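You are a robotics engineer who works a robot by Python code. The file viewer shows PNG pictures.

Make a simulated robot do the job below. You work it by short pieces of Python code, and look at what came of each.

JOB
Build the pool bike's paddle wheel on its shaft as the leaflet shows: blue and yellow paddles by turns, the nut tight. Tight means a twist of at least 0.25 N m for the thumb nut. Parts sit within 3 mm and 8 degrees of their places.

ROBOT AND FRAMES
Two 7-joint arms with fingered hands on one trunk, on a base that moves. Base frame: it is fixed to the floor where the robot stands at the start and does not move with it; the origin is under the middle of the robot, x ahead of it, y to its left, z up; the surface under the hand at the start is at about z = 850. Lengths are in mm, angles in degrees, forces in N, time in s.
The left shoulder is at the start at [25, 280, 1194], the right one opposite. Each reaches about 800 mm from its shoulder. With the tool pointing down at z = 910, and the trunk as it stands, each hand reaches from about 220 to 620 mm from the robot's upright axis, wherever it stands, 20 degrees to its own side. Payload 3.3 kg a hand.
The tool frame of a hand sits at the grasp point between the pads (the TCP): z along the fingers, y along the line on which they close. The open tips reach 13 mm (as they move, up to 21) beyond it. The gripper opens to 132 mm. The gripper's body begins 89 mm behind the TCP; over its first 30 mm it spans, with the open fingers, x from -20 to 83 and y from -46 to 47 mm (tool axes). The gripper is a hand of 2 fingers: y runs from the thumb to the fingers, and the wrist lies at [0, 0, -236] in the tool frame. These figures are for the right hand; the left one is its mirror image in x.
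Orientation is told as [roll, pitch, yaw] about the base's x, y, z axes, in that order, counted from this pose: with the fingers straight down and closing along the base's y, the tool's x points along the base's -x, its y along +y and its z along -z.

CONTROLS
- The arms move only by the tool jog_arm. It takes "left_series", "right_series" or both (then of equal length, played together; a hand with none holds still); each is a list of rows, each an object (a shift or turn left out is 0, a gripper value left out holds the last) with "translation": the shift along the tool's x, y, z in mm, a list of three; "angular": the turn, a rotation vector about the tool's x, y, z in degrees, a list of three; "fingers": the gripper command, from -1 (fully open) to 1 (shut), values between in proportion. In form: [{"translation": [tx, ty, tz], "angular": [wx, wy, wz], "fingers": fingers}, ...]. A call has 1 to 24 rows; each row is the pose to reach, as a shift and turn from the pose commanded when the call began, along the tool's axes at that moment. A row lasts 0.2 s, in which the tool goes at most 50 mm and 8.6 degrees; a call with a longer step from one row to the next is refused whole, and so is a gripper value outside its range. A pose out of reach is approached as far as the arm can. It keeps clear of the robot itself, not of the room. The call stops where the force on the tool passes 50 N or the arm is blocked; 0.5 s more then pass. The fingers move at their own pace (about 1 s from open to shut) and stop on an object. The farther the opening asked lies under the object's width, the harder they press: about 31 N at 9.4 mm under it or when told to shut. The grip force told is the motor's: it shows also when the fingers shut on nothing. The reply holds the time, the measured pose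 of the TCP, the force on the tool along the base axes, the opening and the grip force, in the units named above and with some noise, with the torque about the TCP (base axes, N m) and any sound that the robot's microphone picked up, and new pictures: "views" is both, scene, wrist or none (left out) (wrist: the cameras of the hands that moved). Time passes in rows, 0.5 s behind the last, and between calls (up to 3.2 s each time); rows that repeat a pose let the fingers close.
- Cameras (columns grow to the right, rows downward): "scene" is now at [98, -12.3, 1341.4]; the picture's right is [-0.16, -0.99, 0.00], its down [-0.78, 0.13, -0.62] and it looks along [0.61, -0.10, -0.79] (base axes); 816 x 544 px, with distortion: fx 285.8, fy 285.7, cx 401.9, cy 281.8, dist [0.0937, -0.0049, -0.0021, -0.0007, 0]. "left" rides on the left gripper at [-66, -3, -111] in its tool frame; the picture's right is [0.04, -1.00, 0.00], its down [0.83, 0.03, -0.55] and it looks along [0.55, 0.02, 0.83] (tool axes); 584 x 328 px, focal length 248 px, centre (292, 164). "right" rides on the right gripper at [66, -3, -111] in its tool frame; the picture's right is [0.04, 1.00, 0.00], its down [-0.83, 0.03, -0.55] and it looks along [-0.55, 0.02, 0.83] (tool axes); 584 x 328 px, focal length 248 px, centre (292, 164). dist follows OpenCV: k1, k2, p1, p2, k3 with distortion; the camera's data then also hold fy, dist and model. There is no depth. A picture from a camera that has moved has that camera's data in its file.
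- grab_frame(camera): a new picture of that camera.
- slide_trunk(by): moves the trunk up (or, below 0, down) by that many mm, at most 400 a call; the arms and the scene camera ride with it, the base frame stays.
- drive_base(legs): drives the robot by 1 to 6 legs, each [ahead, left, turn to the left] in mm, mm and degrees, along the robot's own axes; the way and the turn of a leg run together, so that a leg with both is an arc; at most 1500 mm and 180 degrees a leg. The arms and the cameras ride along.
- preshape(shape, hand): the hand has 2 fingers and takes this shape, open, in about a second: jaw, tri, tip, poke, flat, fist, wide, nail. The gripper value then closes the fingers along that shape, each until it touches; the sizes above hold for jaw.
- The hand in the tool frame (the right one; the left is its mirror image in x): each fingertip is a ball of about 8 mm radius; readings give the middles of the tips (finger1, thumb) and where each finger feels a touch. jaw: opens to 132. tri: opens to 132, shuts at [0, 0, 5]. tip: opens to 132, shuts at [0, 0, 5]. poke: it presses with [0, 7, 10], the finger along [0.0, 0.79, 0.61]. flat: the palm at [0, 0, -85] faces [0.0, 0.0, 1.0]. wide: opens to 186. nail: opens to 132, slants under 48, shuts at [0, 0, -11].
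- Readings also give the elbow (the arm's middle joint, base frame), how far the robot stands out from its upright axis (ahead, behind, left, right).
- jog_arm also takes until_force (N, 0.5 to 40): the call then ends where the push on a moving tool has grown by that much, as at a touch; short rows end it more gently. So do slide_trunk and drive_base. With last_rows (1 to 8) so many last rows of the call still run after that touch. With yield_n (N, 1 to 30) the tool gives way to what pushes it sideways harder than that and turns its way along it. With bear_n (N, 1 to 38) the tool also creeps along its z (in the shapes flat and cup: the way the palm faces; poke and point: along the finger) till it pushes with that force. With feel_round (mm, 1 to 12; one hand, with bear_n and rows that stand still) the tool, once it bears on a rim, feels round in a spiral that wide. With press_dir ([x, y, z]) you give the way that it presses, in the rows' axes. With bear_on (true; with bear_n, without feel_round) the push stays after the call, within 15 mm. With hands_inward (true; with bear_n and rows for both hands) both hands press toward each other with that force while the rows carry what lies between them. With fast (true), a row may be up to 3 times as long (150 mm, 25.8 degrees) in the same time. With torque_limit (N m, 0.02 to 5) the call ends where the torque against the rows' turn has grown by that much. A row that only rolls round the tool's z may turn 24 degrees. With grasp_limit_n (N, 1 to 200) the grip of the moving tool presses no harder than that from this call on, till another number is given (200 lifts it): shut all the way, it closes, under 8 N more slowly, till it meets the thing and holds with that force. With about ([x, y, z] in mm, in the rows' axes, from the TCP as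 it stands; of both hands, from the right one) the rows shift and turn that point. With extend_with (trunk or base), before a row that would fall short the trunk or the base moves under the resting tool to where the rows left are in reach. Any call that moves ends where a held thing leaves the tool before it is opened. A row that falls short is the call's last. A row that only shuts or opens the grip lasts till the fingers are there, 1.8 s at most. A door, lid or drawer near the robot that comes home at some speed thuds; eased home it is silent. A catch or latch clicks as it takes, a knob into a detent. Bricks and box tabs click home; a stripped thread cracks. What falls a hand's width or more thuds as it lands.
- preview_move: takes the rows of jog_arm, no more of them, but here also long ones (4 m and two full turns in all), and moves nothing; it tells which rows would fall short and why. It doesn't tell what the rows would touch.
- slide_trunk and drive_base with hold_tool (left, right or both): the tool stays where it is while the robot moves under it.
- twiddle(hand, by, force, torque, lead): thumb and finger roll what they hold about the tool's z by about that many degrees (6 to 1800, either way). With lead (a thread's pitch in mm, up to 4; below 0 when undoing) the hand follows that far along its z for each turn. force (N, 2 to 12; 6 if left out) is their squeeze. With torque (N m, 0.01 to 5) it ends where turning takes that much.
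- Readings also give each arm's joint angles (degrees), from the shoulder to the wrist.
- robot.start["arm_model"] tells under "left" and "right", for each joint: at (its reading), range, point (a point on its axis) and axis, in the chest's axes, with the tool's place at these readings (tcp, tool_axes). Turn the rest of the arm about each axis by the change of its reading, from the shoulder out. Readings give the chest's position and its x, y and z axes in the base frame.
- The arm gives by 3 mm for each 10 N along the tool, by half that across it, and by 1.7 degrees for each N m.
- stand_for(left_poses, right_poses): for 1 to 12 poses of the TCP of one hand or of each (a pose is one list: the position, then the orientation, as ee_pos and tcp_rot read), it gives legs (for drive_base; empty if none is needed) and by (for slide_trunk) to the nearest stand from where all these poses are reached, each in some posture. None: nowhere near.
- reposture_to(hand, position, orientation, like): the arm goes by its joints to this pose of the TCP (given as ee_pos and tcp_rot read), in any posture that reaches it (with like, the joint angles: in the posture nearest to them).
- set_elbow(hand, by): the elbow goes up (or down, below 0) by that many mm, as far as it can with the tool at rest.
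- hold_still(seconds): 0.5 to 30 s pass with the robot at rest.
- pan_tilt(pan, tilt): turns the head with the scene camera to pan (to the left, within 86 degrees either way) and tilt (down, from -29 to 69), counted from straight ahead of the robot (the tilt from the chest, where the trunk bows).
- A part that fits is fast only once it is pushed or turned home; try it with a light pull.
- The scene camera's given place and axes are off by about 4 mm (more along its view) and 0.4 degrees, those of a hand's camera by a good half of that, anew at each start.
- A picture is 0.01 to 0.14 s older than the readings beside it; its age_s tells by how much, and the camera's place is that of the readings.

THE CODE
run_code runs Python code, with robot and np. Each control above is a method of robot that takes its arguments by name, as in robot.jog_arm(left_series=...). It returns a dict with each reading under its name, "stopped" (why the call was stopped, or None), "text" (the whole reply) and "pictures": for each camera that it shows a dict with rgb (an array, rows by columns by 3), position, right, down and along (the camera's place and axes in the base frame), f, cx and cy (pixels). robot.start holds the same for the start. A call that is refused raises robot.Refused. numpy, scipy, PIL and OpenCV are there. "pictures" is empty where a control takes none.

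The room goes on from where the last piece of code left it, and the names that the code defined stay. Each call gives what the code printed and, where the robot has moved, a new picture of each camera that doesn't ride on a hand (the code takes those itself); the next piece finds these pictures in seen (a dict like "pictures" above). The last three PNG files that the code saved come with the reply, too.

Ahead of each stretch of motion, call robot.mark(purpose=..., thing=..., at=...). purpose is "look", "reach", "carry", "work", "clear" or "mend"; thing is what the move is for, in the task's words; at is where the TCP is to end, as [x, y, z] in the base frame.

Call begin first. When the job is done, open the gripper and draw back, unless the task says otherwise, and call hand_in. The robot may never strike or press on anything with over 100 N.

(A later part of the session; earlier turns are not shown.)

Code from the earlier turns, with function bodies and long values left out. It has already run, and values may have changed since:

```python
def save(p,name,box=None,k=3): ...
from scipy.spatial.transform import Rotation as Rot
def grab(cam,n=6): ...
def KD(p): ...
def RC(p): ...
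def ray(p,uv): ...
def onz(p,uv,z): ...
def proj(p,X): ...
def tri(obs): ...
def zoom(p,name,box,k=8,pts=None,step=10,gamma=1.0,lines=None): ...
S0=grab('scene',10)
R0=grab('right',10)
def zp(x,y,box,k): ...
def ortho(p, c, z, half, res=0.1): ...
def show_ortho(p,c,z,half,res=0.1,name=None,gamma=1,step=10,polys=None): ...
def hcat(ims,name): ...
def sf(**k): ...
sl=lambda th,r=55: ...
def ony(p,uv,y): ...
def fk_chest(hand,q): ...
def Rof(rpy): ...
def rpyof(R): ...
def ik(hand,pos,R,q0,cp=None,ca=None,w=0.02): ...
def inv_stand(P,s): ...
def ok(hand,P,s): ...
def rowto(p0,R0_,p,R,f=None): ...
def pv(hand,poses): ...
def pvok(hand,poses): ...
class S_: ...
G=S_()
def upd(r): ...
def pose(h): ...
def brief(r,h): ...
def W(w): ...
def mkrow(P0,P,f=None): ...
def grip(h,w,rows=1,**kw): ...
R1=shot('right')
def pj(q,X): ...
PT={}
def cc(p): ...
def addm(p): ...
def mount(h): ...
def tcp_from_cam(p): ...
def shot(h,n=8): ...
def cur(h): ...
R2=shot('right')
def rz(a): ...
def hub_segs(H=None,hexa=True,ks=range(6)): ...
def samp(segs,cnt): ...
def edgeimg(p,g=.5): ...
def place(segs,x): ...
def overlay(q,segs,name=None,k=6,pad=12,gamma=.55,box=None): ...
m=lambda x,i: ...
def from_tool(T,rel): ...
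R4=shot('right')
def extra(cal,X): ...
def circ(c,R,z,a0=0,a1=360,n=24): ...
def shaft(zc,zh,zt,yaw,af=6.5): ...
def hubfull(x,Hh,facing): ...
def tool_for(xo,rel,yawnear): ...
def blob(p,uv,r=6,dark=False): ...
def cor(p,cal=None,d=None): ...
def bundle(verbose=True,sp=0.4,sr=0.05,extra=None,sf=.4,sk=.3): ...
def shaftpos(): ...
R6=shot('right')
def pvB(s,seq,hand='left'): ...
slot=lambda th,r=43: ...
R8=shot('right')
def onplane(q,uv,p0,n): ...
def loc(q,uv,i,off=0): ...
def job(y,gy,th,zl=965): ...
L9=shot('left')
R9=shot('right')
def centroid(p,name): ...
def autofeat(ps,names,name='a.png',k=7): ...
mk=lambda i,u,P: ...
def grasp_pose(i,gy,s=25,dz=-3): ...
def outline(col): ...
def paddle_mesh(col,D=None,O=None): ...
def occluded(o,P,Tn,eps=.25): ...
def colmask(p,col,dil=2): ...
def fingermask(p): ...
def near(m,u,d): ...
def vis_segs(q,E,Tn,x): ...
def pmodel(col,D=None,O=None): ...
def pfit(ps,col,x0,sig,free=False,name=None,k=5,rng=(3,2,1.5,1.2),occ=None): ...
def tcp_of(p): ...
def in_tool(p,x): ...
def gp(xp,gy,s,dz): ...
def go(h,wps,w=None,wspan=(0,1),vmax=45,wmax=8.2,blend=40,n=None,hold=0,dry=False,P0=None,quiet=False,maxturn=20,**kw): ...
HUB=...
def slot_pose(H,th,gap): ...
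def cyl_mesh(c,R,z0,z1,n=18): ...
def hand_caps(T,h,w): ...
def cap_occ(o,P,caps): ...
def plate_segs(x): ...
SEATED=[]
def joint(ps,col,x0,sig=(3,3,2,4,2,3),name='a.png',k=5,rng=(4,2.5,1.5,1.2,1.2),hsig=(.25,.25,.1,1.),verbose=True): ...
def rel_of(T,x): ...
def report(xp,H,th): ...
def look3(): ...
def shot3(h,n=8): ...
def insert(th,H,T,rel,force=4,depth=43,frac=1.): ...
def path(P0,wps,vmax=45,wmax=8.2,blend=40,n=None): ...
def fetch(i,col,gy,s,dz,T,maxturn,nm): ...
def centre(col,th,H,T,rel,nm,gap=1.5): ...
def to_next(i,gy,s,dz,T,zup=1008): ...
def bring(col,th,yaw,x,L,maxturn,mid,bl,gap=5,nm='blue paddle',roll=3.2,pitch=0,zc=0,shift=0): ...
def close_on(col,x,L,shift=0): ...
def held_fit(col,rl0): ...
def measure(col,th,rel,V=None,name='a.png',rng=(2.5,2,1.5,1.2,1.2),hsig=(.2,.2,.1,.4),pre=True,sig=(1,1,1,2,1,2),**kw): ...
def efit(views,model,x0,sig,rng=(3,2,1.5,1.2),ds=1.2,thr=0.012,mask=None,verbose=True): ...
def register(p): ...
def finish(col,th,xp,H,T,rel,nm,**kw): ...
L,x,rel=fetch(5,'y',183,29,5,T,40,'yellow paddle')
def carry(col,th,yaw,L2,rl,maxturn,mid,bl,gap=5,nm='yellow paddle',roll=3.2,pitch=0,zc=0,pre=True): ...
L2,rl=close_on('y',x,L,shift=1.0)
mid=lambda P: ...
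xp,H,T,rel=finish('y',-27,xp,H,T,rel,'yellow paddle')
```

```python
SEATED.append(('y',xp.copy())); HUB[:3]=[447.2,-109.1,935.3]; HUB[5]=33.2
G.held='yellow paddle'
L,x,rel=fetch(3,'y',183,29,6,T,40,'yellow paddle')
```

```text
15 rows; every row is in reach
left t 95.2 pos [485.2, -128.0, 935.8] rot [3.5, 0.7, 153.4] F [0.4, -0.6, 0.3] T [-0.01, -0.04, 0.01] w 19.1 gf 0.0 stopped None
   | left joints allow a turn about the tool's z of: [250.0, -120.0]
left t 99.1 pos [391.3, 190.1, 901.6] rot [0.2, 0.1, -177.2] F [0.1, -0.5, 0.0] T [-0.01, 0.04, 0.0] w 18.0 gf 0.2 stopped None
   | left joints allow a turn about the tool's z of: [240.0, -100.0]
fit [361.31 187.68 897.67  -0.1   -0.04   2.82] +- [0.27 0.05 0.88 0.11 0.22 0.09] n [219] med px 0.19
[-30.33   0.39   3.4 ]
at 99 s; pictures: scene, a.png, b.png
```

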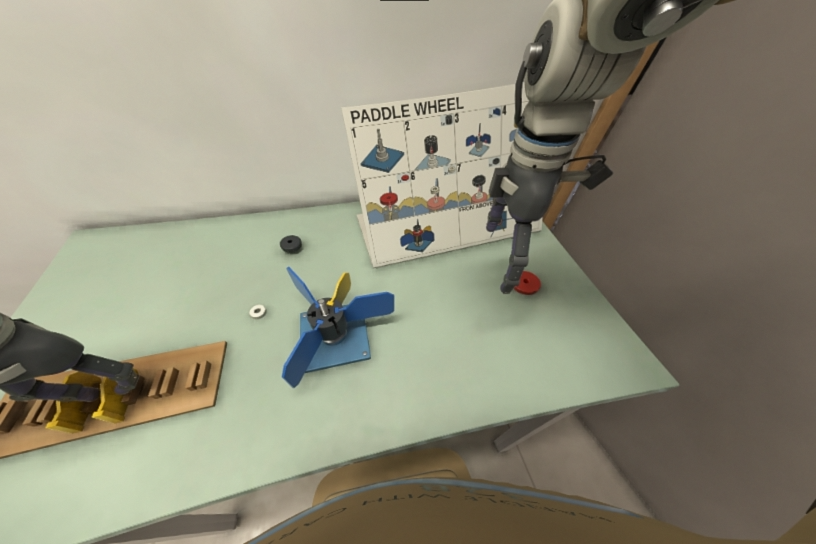

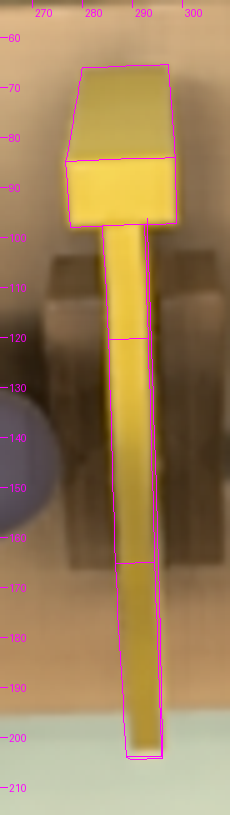

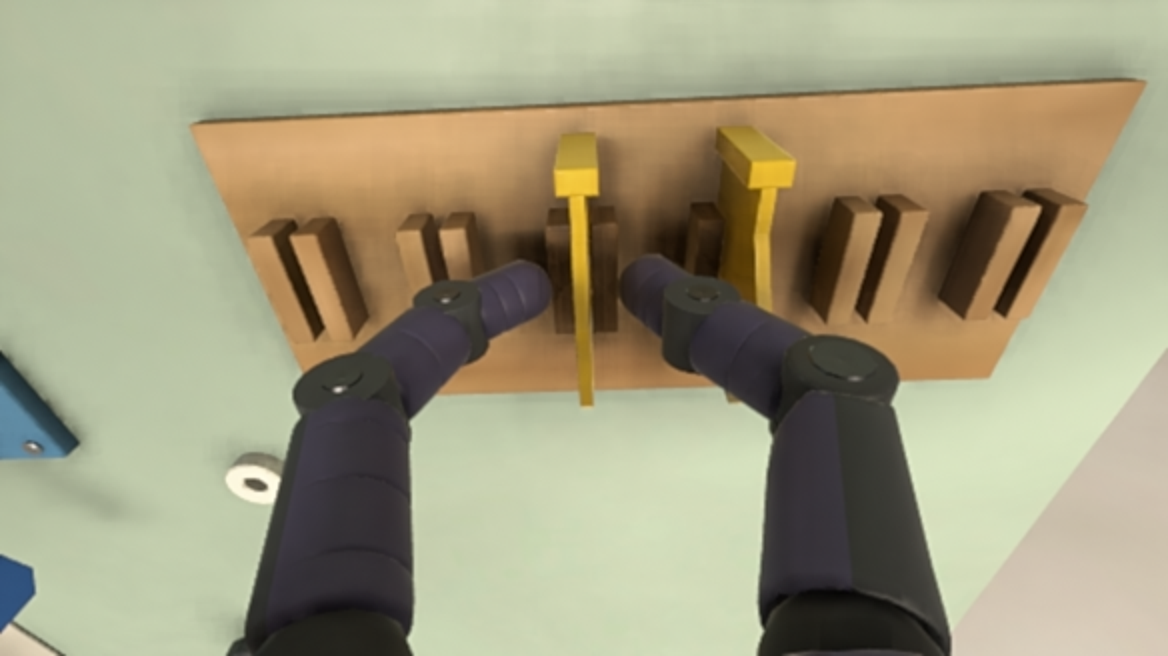

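```python
L2,rl=close_on('y',x,L,shift=.6)
mid=lambda P:[P+[0,0,85,0,0,0],[405,20,1030,0,0,105]]
xp,H,T,rel=carry('y',-147,33,L2,rl,160,mid,[(45,40),(40,40)],pitch=-.6,roll=3.4,zc=1030)
```

```text
left t 100.8 pos [391.1, 189.5, 899.9] rot [0.2, 0.1, -177.1] F [0.1, -0.6, -0.9] T [0.02, 0.02, -0.01] w 1.6 gf 31.1 stopped None
   | left joints allow a turn about the tool's z of: [240.0, -100.0]
fit [361.54 188.9  898.65  -0.93  -0.07   3.15] +- [0.22 0.16 0.59 0.48 0.28 0.33] n [88] med px 0.14
[-29.7   -1.31   2.38] [[0.4, 4.1, 4.3], [0.3, -0.1, 3.9]]
hover [ 407.13 -134.9   981.22    3.4     0.6    33.22]
25 rows; every row is in reach
left t 107.6 pos [407.3, -135.0, 980.0] rot [3.7, 0.6, 33.4] F [-0.2, 0.2, -0.1] T [-0.05, 0.02, 0.0] w 1.7 gf 30.7 stopped None
   | left joints allow a turn about the tool's z of: [140.0, -220.0]
fit [ 428.64 -117.61  978.78    0.86   -0.32 -146.38] +- [0.17 0.11 0.26 0.69 0.23 0.27] n [102] med px 0.32
paddle [ 429.24 -117.17  979.5    -0.05    0.01 -146.61] hub [ 446.97 -109.16  935.34   33.48] cam shifts [[-0.3, 0.2, -0.7], [-0.1, -0.1, 0.1], [-1.4, -0.9, -0.3]]
foot bottom vs slot (out, side, up) [ 1.21 -3.14  5.95] roll,pitch,yaw [-0.05  0.01 -0.09]
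in hand [-29.85   1.54   2.23] T [ 405.26 -134.99  981.93    3.74    0.6    33.4 ]
at 108 s; pictures: scene, c.png, a.png
```

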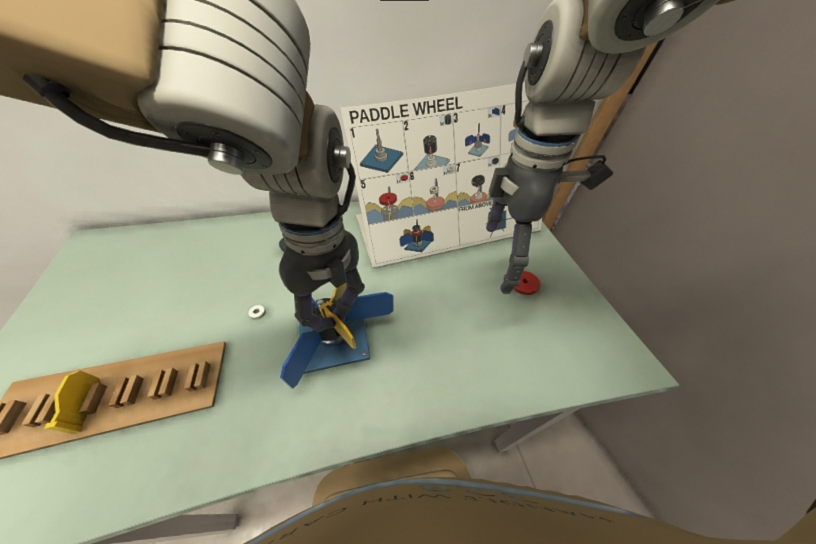

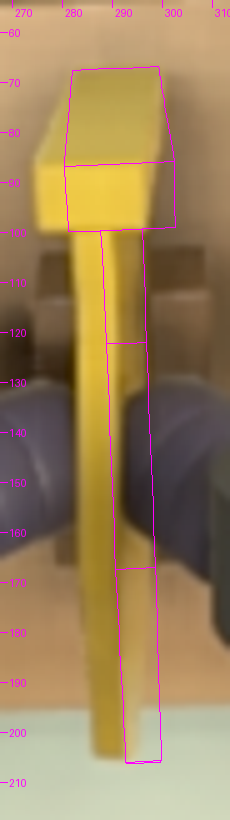

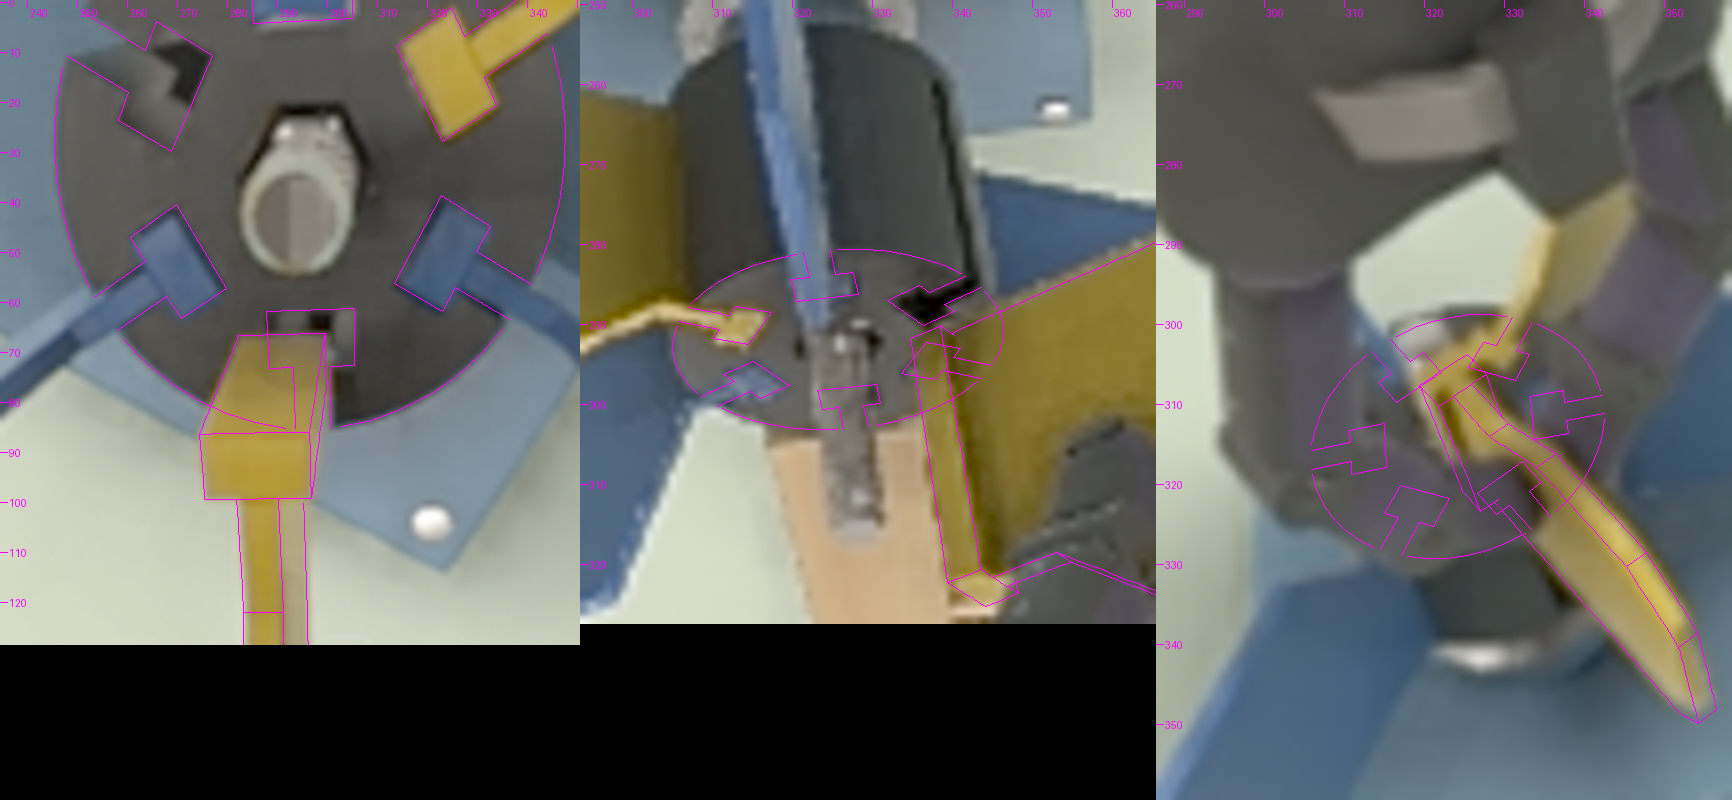

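```python
def centre(col,th,H,T,rel,nm,gap=2):
    tgt=tool_for(slot_pose(H,th,gap),rel,T[5])
    robot.mark(purpose='carry',thing=nm,at=list(tgt[:3]))
    go('left',[tgt],P0=T,vmax=4,wmax=3,hold=1)
    return measure(col,th,rel,pre=False)
xp,H,T,rel=centre('y',-147,H,T,rel,'yellow paddle')
xp,H,T,rel=finish('y',-147,xp,H,T,rel,'yellow paddle')
```

```text
left t 108.5 pos [410.3, -138.4, 976.9] rot [3.7, 0.6, 33.4] F [0.0, -0.3, -0.1] T [-0.02, 0.02, 0.0] w 1.6 gf 31.4 stopped None
   | left joints allow a turn about the tool's z of: [130.0, -220.0]
paddle [ 432.42 -119.41  975.74    0.24   -0.18 -146.51] hub [ 446.84 -108.87  935.32   33.51] cam shifts [[0.2, -0.1, -0.2], [-0.1, -0.0, 0.1], [0.2, 0.1, -0.0]]
foot bottom vs slot (out, side, up) [-0.03  0.99  2.22] roll,pitch,yaw [ 0.24 -0.18 -0.02]
in hand [-29.78   1.41   2.64] T [ 408.47 -137.12  978.66    3.72    0.71   33.43]
foot bottom vs slot (out, side, up) [-0.03  0.99  2.22] roll,pitch,yaw [ 0.24 -0.18 -0.02]
left t 111.7 pos [409.9, -138.1, 936.2] rot [3.6, 0.6, 33.4] F [-0.2, -0.4, 0.6] T [-0.01, 0.01, -0.01] w 1.6 gf 30.7 stopped stopped in row 13 (left hand): the force on the tool changed by as much as was asked; the commanded pose now lies on the row's line, as far along as the tool got
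   | left joints allow a turn about the tool's z of: [70.0, -220.0]
   | stopped in row 13 (left hand): the force on the tool changed by as much as was asked; the commanded pose now lies on the row's line, as far along as the tool got
sank 40.4877033742722
paddle [ 432.07 -119.65  935.49    0.1     1.21 -146.45] hub [ 447.13 -109.2   935.38   33.77] cam shifts [[-0.6, -0.1, -0.9], [0.1, -0.1, 0.1], [-1.2, -0.8, -0.2]]
foot bottom vs slot (out, side, up) [ -0.47   0.38 -38.08] roll,pitch,yaw [ 0.1   1.21 -0.22]
in hand [-29.49   1.48   2.1 ] T [ 408.35 -137.22  937.73    3.7     0.47   33.41]
at 112 s; pictures: scene, a.png
```

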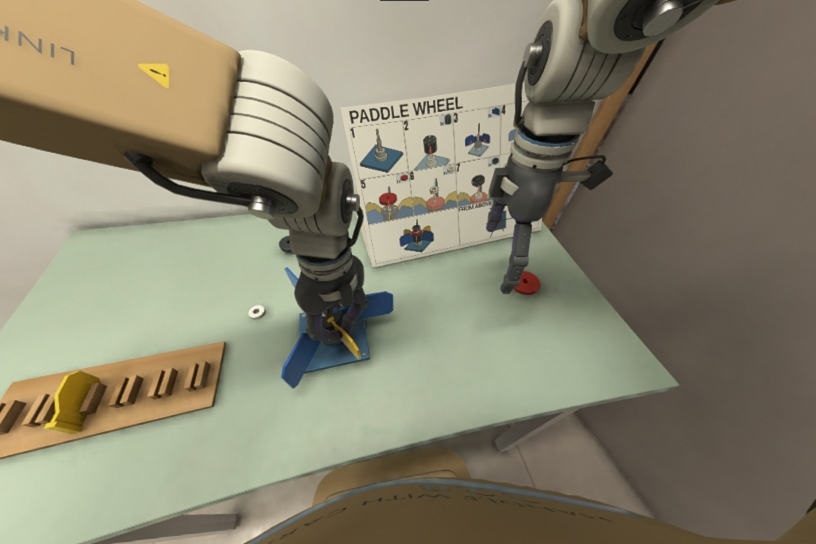

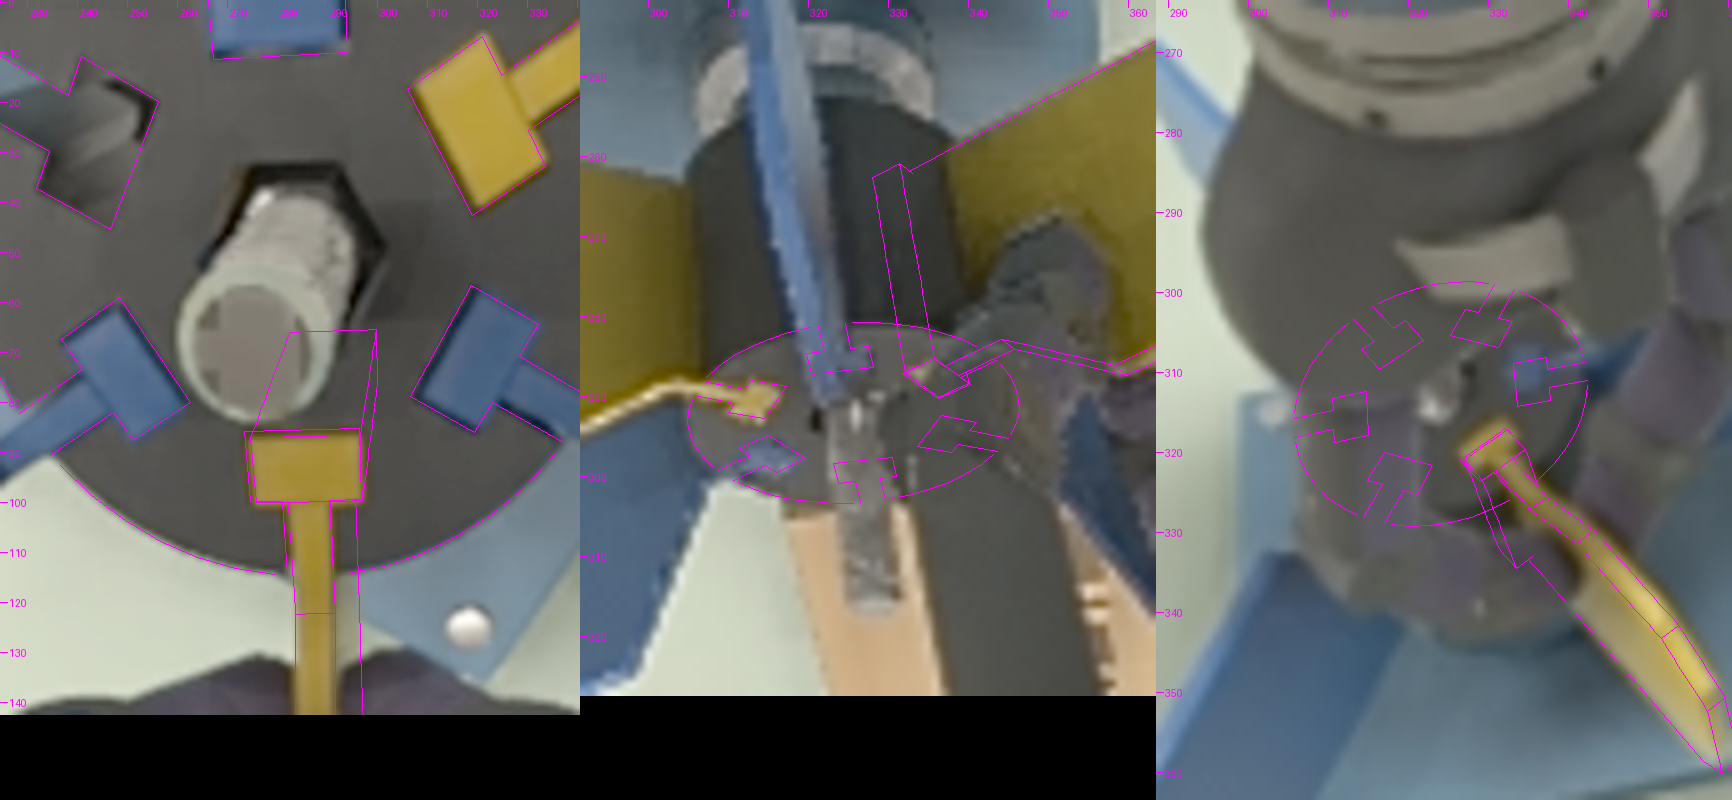

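```python
SEATED.append(('y',xp.copy())); HUB[:3]=[447.05,-109.05,935.3]; HUB[5]=33.6
L,x,rel=fetch(2,'y',3,29,6,T,40,'yellow paddle')
```

```text
16 rows; every row is in reach
left t 113.0 pos [408.3, -137.5, 934.9] rot [3.6, 0.6, 33.4] F [-0.8, 0.1, -0.3] T [0.0, 0.01, 0.0] w 16.2 gf 0.0 stopped None
   | left joints allow a turn about the tool's z of: [70.0, -220.0]
left t 117.4 pos [388.5, 234.7, 900.3] rot [0.0, 0.1, 2.9] F [-0.4, 0.0, -0.1] T [0.0, -0.03, 0.02] w 16.0 gf 0.0 stopped None
   | left joints allow a turn about the tool's z of: [40.0, -290.0]
fit [360.52 234.39 897.43   0.33  -0.12   2.76] +- [0.34 0.07 0.48 0.14 0.26 0.07] n [207] med px 0.2
[28.01 -1.04  3.31]
at 117 s; pictures: scene, a.png, b.png
```

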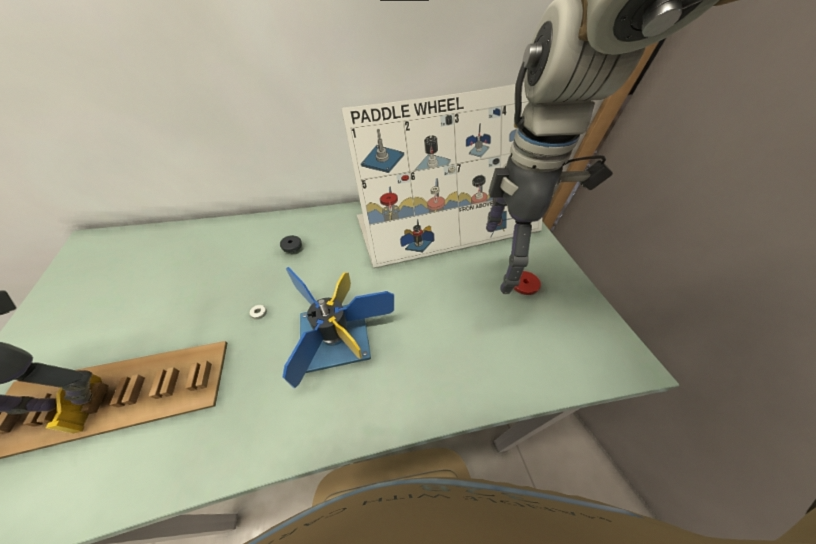

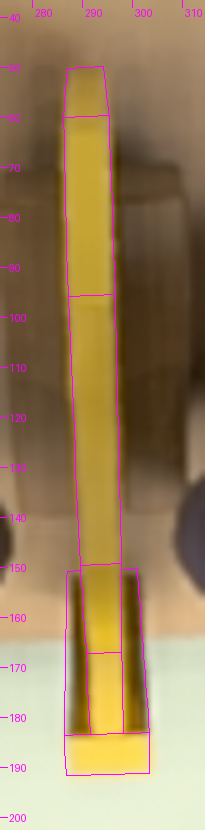

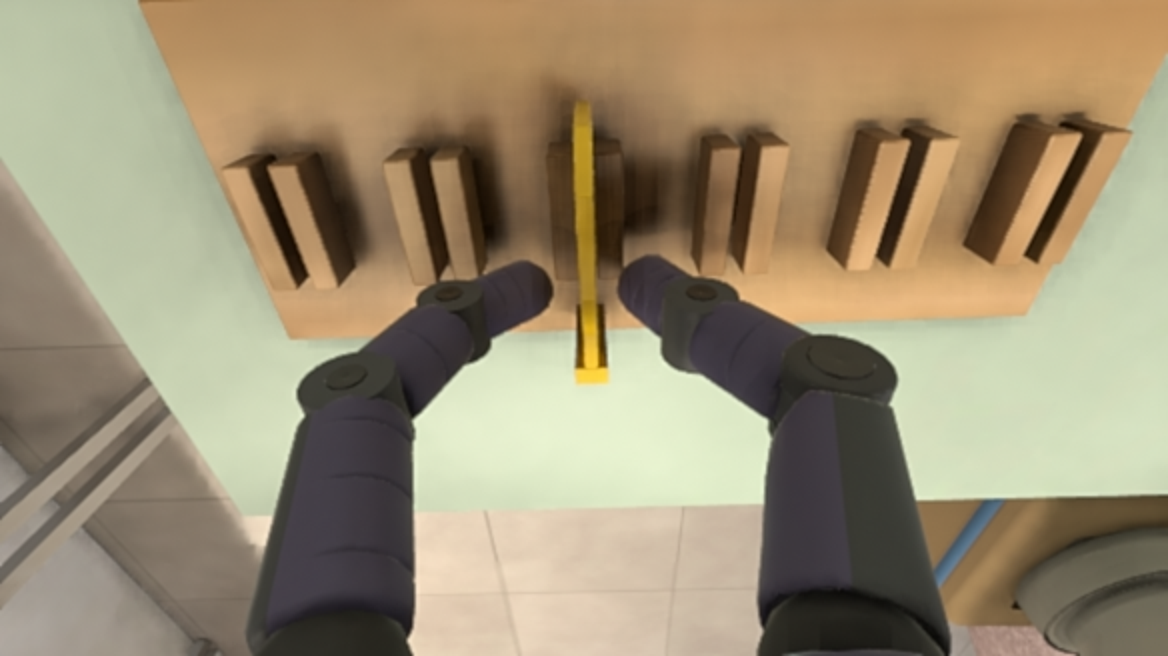

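```python
def held_fit(col,rl0):
    L2=shot3('left'); tc=G.last.get('left_touch'); y0=np.mean([t[1] for t in tc])-.5; rl0=(np.array([rl0[0][0],y0,rl0[0][2]-1]),rl0[1])
    x2=pfit([L2],col,from_tool(tcp_of(L2),rl0),[2,2,1,2,.5,2],name='c.png',rng=(4,3,2,1.5,1.2)); rl=in_tool(L2,x2); print(rl[0],tc)
    assert G.last['left_grasp_force']>20 and abs(rl[0][1])<3
    return L2,rl
def carry(col,th,yaw,L2,rl,maxturn,mid,bl,gap=5,nm='yellow paddle',roll=3.2,pitch=0,zc=0,pre=True):
    P=tcp_of(L2); gy=180*np.round((P[5]-3)/180)+3; R0_=Rof([0,0,gy]).T@rz(3)
    rl=(rl[0],Rot.from_rotvec(np.radians([roll,pitch,0])).as_matrix()@R0_)
    hov=tool_for(slot_pose(HUB,th,gap),rl,yaw); print('hover',hov)
    top=hov.copy(); top[2]=max(zc,hov[2]+16)
    wps=mid(P)+[top,hov]; bl=bl+[(30,min(14,(top[2]-hov[2])/2))]
    G.plan=(wps,P,bl,maxturn,rl)
    assert go('left',wps,P0=P,blend=bl,maxturn=maxturn,dry=True)
    robot.mark(purpose='carry',thing=nm,at=list(hov[:3]))
    go('left',wps,P0=P,blend=bl,maxturn=maxturn,hold=2)
    return measure(col,th,rl,pre=pre)
L2,rl=close_on('y',x,L)
mid=lambda P:[P+[0,0,70,0,0,0],[435,50,998,0,0,72]]
xp,H,T,rel=carry('y',93,93,L2,rl,100,mid,[(40,40),(40,40)],pitch=0,roll=3.4,gap=4)
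```

```text
left t 118.8 pos [388.1, 235.1, 900.4] rot [0.0, 0.1, 3.1] F [-0.1, 0.3, 0.9] T [0.01, 0.02, -0.01] w 0.0 gf 30.5 stopped None
   | left joints allow a turn about the tool's z of: [40.0, -290.0]
fit [359.35 236.59 898.24  -4.55  -0.13   2.94] +- [0.2  0.07 0.32 0.12 0.39 0.09] n [232] med px 0.22
[28.68  0.78  2.61] [[-0.2, 2.6, 4.6], [-0.6, -1.0, 4.8]]
hover [445.05 -62.41 980.06   3.4    0.    93.6 ]
18 rows; every row is in reach
left t 123.5 pos [445.7, -63.4, 981.5] rot [3.6, 0.1, 93.4] F [-0.1, -0.3, -0.4] T [0.01, 0.0, 0.0] w 0.0 gf 30.8 stopped None
   | left joints allow a turn about the tool's z of: [190.0, -170.0]
fit [445.51 -93.02 979.29  -3.35   0.07  93.23] +- [0.18 0.18 0.24 0.68 0.27 0.19] n [82] med px 0.26
paddle [444.96 -92.83 978.6   -1.24  -0.04  93.14] hub [ 447.08 -108.95  935.32   33.6 ] cam shifts [[-0.0, -0.5, -0.1], [0.2, 0.3, -0.1], [0.0, -0.0, -0.1]]
foot bottom vs slot (out, side, up) [-1.75  0.28  5.1 ] roll,pitch,yaw [-1.24 -0.04 -0.46]
in hand [29.32  0.89  3.39] T [444.33 -63.5  981.92   3.48   0.04  93.38]
at 124 s; pictures: scene, c.png, a.png
```

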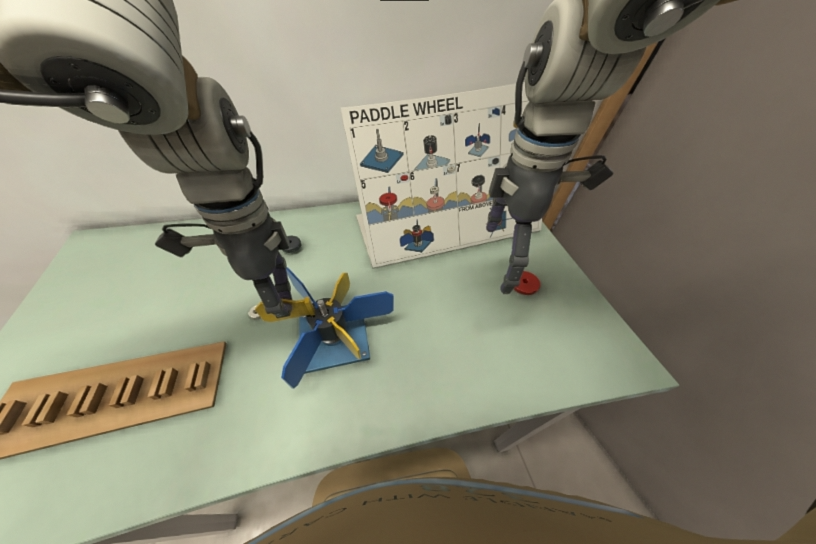

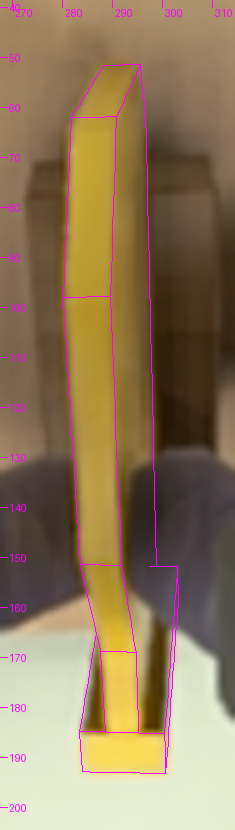

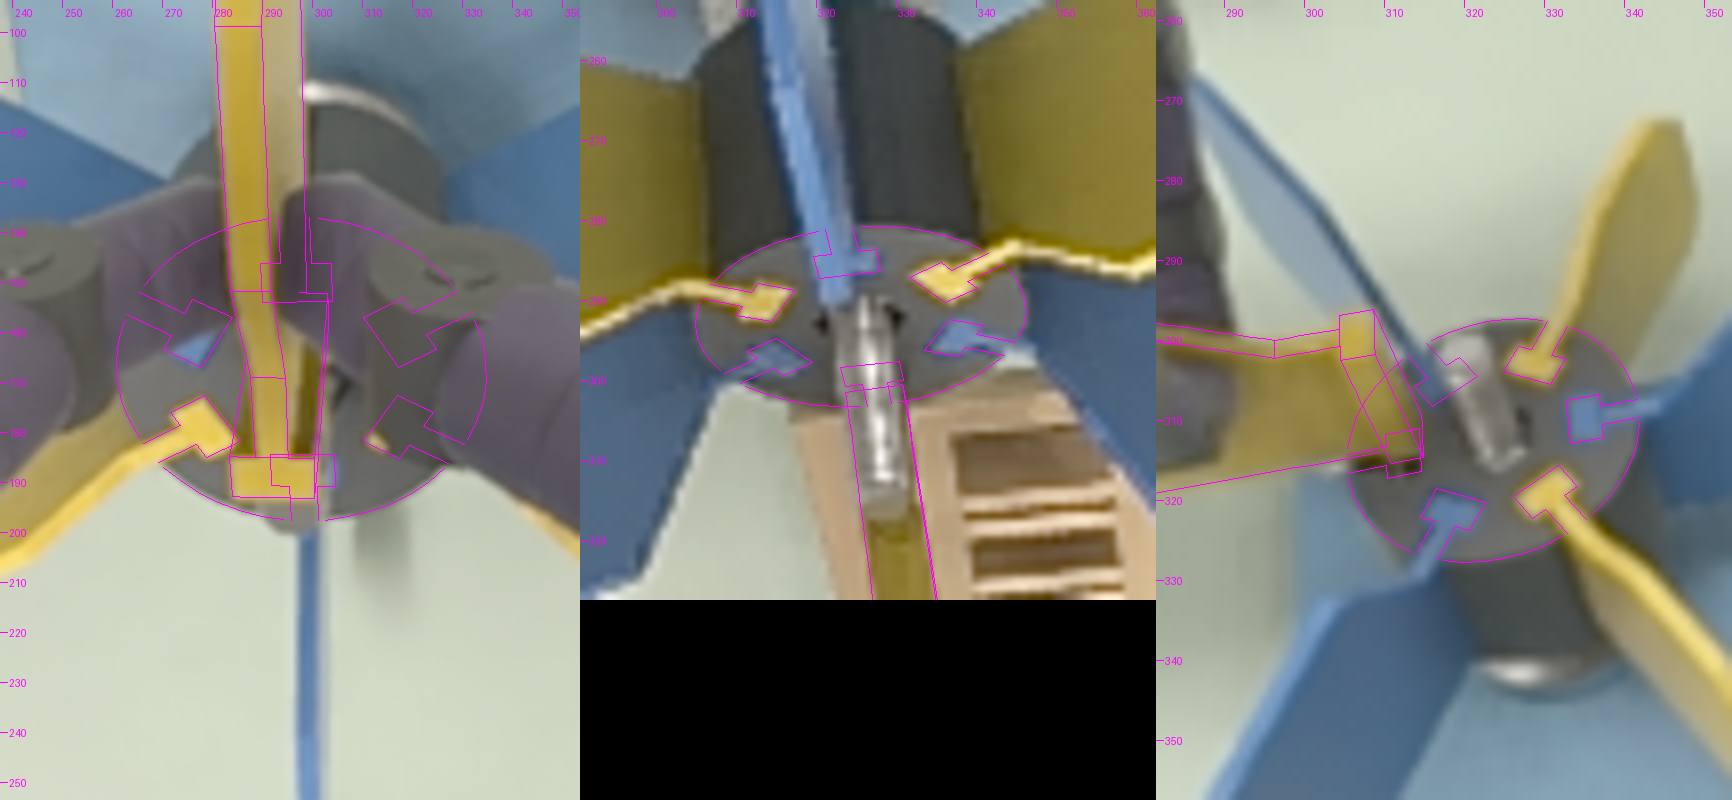

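```python
xp,H,T,rel=centre('y',93,H,T,rel,'yellow paddle')
xp,H,T,rel=finish('y',93,xp,H,T,rel,'yellow paddle')
```

```text
left t 124.3 pos [446.2, -61.9, 977.6] rot [4.6, 0.2, 93.9] F [-0.3, -0.1, -0.8] T [-0.03, 0.01, 0.0] w 0.0 gf 31.1 stopped None
   | left joints allow a turn about the tool's z of: [190.0, -170.0]
paddle [445.77 -91.17 975.88  -0.16   0.34  93.55] hub [ 447.13 -108.91  935.3    33.6 ] cam shifts [[0.1, -0.6, -0.4], [0.2, 0.2, -0.1], [-0.1, 0.4, -0.0]]
foot bottom vs slot (out, side, up) [-0.43  0.14  2.38] roll,pitch,yaw [-0.16  0.34 -0.05]
in hand [29.26  0.99  3.2 ] T [445.04 -61.87 978.83   4.67   0.3   93.88]
foot bottom vs slot (out, side, up) [-0.43  0.14  2.38] roll,pitch,yaw [-0.16  0.34 -0.05]
left t 127.4 pos [447.4, -61.8, 934.7] rot [4.7, 0.1, 93.9] F [0.0, -0.2, 1.3] T [0.01, 0.01, 0.0] w 0.0 gf 31.3 stopped stopped in row 13 (left hand): the force on the tool changed by as much as was asked; the commanded pose now lies on the row's line, as far along as the tool got
   | left joints allow a turn about the tool's z of: [190.0, -170.0]
   | stopped in row 13 (left hand): the force on the tool changed by as much as was asked; the commanded pose now lies on the row's line, as far along as the tool got
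sank 42.1389057504399
paddle [446.36 -91.12 935.19   0.18   1.65  93.65] hub [ 447.13 -109.11  935.35   33.6 ] cam shifts [[0.0, -0.4, -0.2], [0.1, 0.3, -0.1], [0.2, -0.3, 0.1]]
foot bottom vs slot (out, side, up) [ -1.08  -0.24 -38.34] roll,pitch,yaw [0.18 1.65 0.05]
in hand [29.27  1.07  2.59] T [445.63 -61.82 937.6    4.83   0.15  93.93]
at 127 s; pictures: scene, a.png
```

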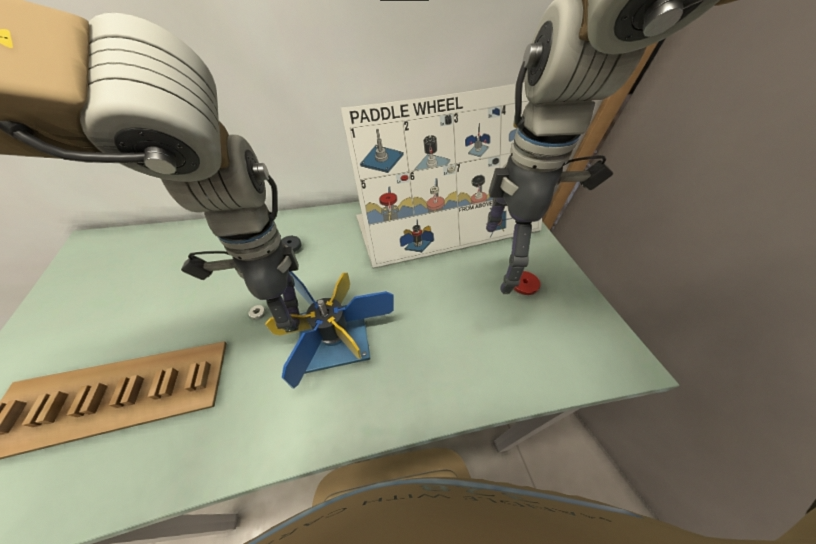

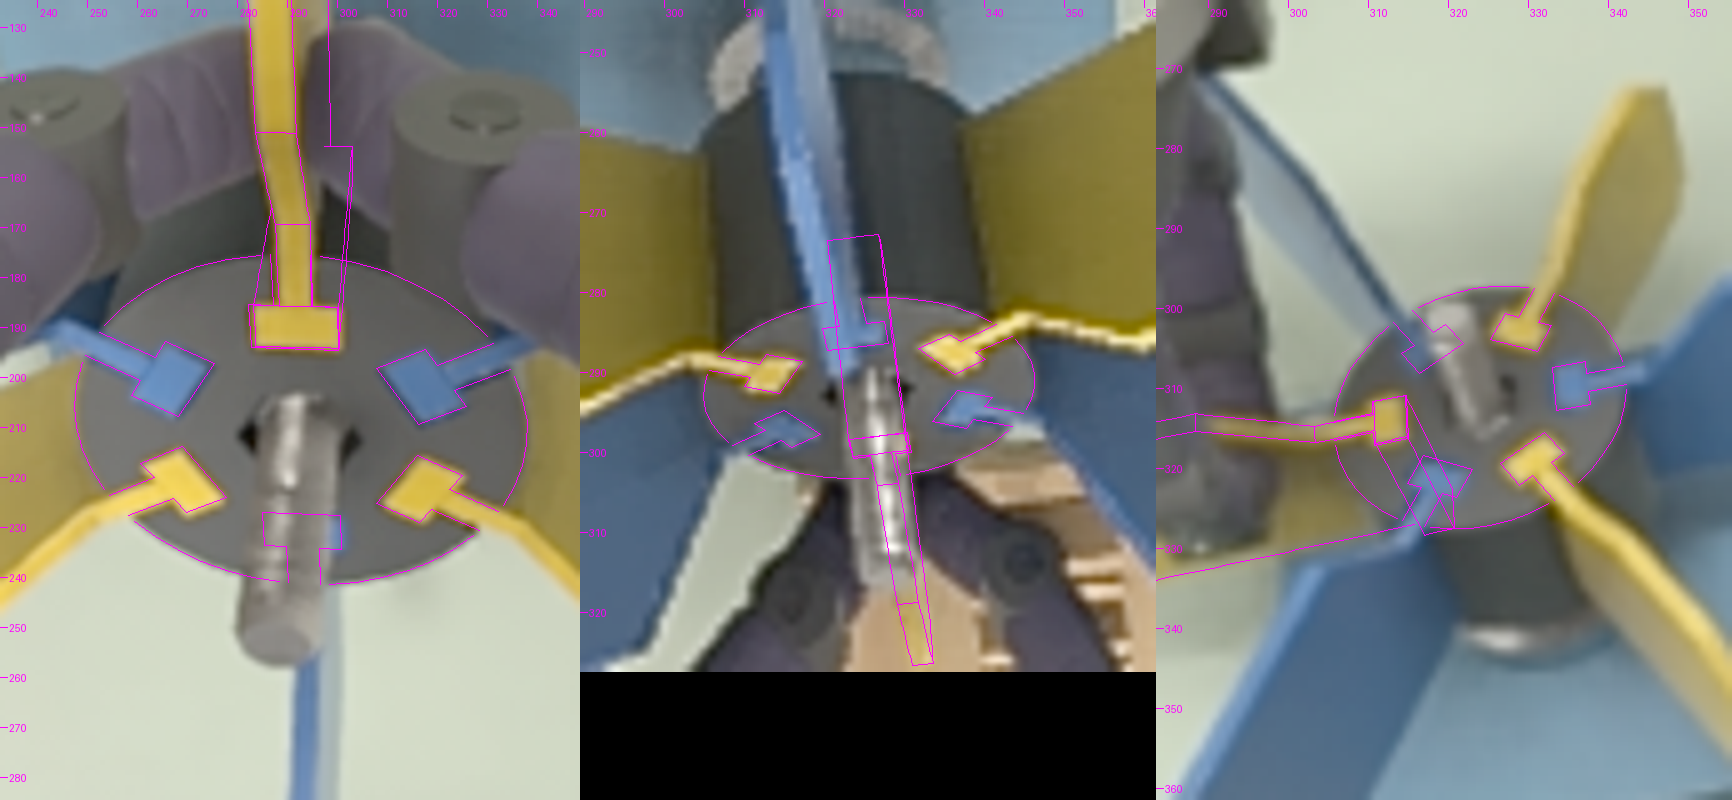

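```python
SEATED.append(('y',xp.copy())); TL=T.copy()
def ringmodel(qs,hole=True):
    def m(x,i):  # cx,cy,ztop,R,h,rh
        o=qs[i]['position']; az=np.degrees(np.arctan2(o[1]-G.c[1],o[0]-G.c[0]))
        s=[circ(x,x[3],x[2],n=32),circ(x,x[3],x[2]-x[4],az-65,az+65,12)]
        if hole: s.append(circ(x,x[5],x[2],n=12))
        return np.concatenate(s)
    return m
def ringfit(ps,x0,sig=(2,2,2,3,3,2),name=None,k=7,mask=None,**kw):
    qs=[cc(p) for p in ps]; G.c=np.array(x0[:2]); m=ringmodel(qs); x=efit(qs,m,x0,sig,ds=1,mask=mask,**kw)
    if name: hcat([overlay(q,m(x,i),k=k,gamma=.7,pad=8) for i,q in enumerate(qs)],name)
    return x
RED=ringfit([R1,R2,R0,S0],[*PT['red'],26.5,9.5,4.8],name='a.png',k=5)
WAS=ringfit([R4,R6,R8,L9,L],[*PT['washer'],12,8,4.6][:6],name=None) if False else ringfit([R4,R6,R8,L9,R9],[*PT['washer'],12,8,4.6],name='b.png',k=7)
print(PT['nut'])
hcat([zoom(R6,None,(208,268,266,318),8,gamma=.45),zoom(R9,None,(174,270,216,310),10,gamma=.45),zoom(np.ascontiguousarray(R9['rgb'][::-1,::-1]),None,(500,95,584,170),6)],'c.png')
```

```text
fit [ 507.57 -509.03  860.82   28.89    8.48    5.42] +- [0.11 0.05 0.1  0.05 0.11 0.12] n [235, 240, 228, 237] med px 0.2
fit [522.31  33.18 858.77  13.84   8.08   5.37] +- [0.08 0.12 0.13 0.06 0.17 0.11] n [112, 112, 112, 104, 112] med px 0.18
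[693.11 -18.57 872.71]
at 127 s; pictures: a.png, b.png, c.png
```

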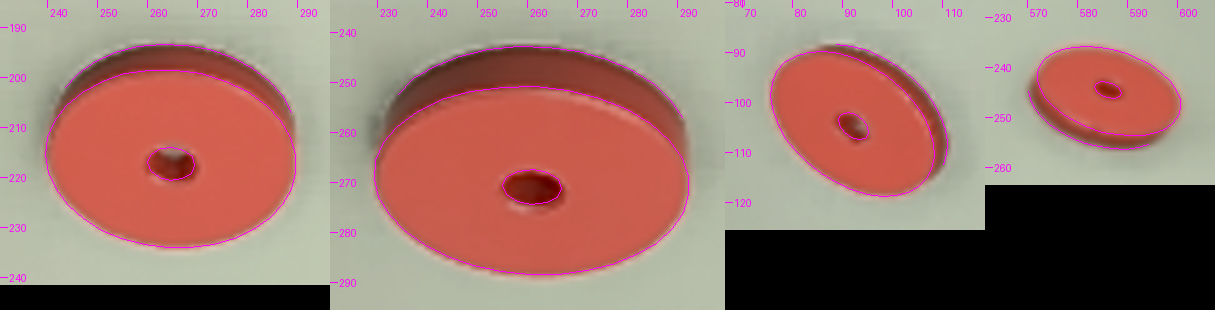

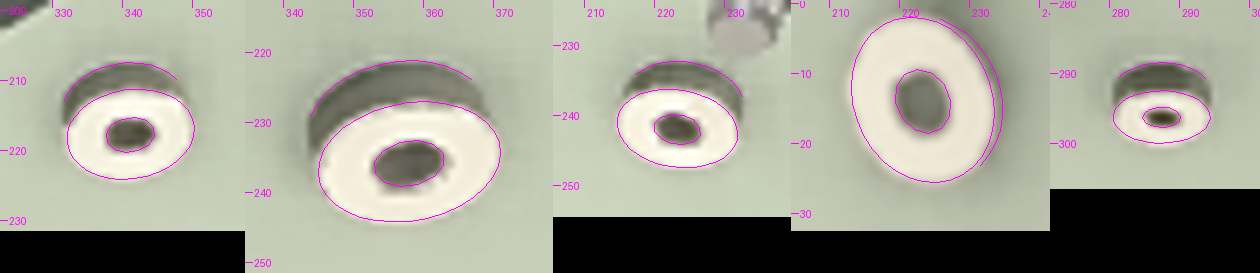

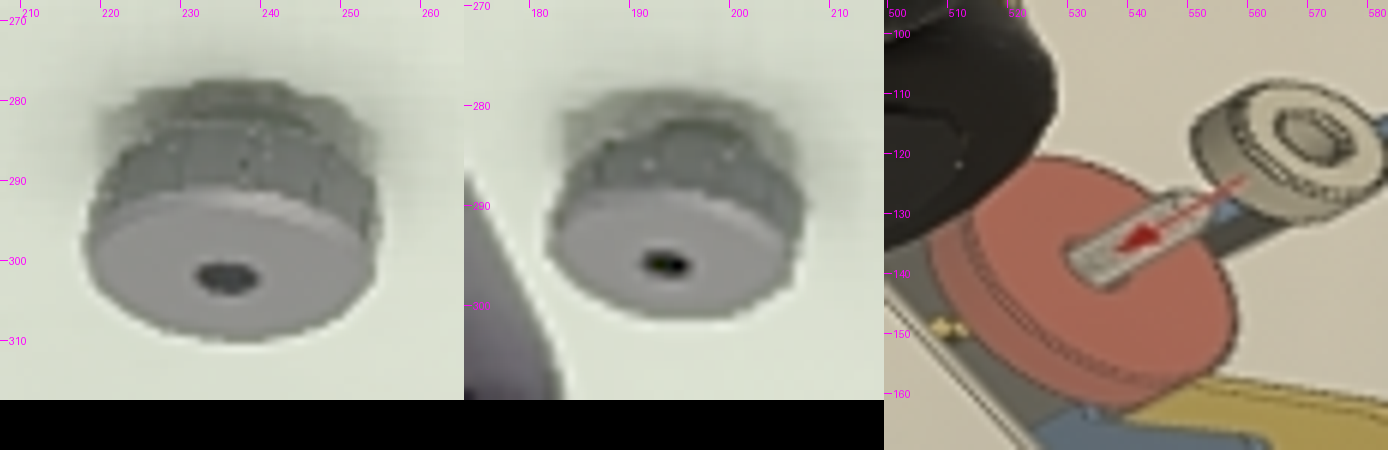

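```python
def go2(L,R,**kw):
    """L,R: dict(P0,wps,blend,w,wspan)"""
    Q={};fs={}
    for h,a in (('left',L),('right',R)):
        P0=np.array(a['P0'],float); assert abs(P0[5]-G.yaw[h])<5 and np.linalg.norm(P0[:3]-pose(h)[:3])<8
        assert abs(a['wps'][-1][5]-P0[5])<=a.get('maxturn',20)
        Q[h]=path(P0,a['wps'],blend=a.get('blend',30),vmax=a.get('vmax',45))
    N=max(len(q) for q in Q.values())+kw.pop('hold',0); assert N<=24; ser={}
    for h,a in (('left',L),('right',R)):
        q=np.vstack([Q[h]]+[Q[h][-1:]]*(N-len(Q[h]))); f=[None]*N
        if a.get('w') is not None:
            s0,s1=a.get('wspan',(0,1)); f=[G.f[h]+(W(a['w'])-G.f[h])*np.clip(((i+1)/N-s0)/(s1-s0),0,1) for i in range(N)]
        ser[h+'_series']=[mkrow(np.array(a['P0'],float),q[i],f[i]) for i in range(N)]; fs[h]=f[-1]
    pr=robot.preview_move(**ser); print(N,pr['text'].split('\n')[0]); assert 'every row is in reach' in pr
    r=robot.jog_arm(**ser,**kw)
    for h,a in (('left',L),('right',R)):
        G.yaw[h]=(a['P0'][5]+a['wps'][-1][5])/2
        if fs[h] is not None: G.f[h]=fs[h]
    upd(r); brief(r,'left'); brief(r,'right'); return r
robot.mark(purpose='clear',thing='yellow paddle',at=[470,10,1010])
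grip('left',17)
PR=cur('right'); up=TL.copy(); up[2]=1000; up[3:5]=0
gR=[RED[0],RED[1],873,0,0,80]
robot.mark(purpose='reach',thing='red disc',at=gR[:3])
go2(dict(P0=TL,wps=[up,[470,10,1010,0,0,93.5]],blend=[(15,30)],w=40,wspan=(.5,1)),dict(P0=PR,wps=[[gR[0],gR[1],930,0,0,80],gR],blend=[(60,28)],w=76,wspan=(0,.6)),hold=1)
RA=shot3('right'); LA=shot3('left'); save(RA,'b.png',k=2); save(LA,'c.png',k=2)
xr=ringfit([RA],RED,sig=(2,2,1,.05,.3,.2),name='a.png',k=5,rng=(6,4,2.5,1.5,1.2)); print(tcp_of(RA), xr[:3]-tcp_of(RA)[:3])
```

```text
left t 128.3 pos [447.5, -61.9, 934.2] rot [4.7, 0.1, 93.9] F [-0.4, 1.3, 0.0] T [0.02, 0.0, 0.02] w 17.2 gf 0.0 stopped None
   | left joints allow a turn about the tool's z of: [190.0, -170.0]
11 every row is in reach
left t 131.0 pos [470.9, 10.2, 1010.9] rot [0.3, -0.2, 93.4] F [-0.4, 0.4, 0.2] T [0.01, 0.0, 0.01] w 37.1 gf 0.0 stopped None
   | left joints allow a turn about the tool's z of: [170.0, -180.0]
   | right joints allow a turn about the tool's z of: [200.0, -150.0]
right t 131.0 pos [507.4, -509.4, 871.5] rot [0.0, 0.0, 80.3] F [0.0, -0.1, 0.0] T [-0.01, -0.03, -0.01] w 77.3 gf 0.1 stopped None
   | left joints allow a turn about the tool's z of: [170.0, -180.0]
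   | right joints allow a turn about the tool's z of: [200.0, -150.0]
fit [ 507.76 -508.57  858.65   28.86    8.28    5.42] +- [0.05 0.13 0.25 0.05 0.28 0.09] n [248] med px 0.21
[ 507.57 -508.12  872.55   -0.03   -0.09   80.25] [  0.19  -0.45 -13.9 ]
at 131 s; pictures: scene, b.png, c.png, a.png
```

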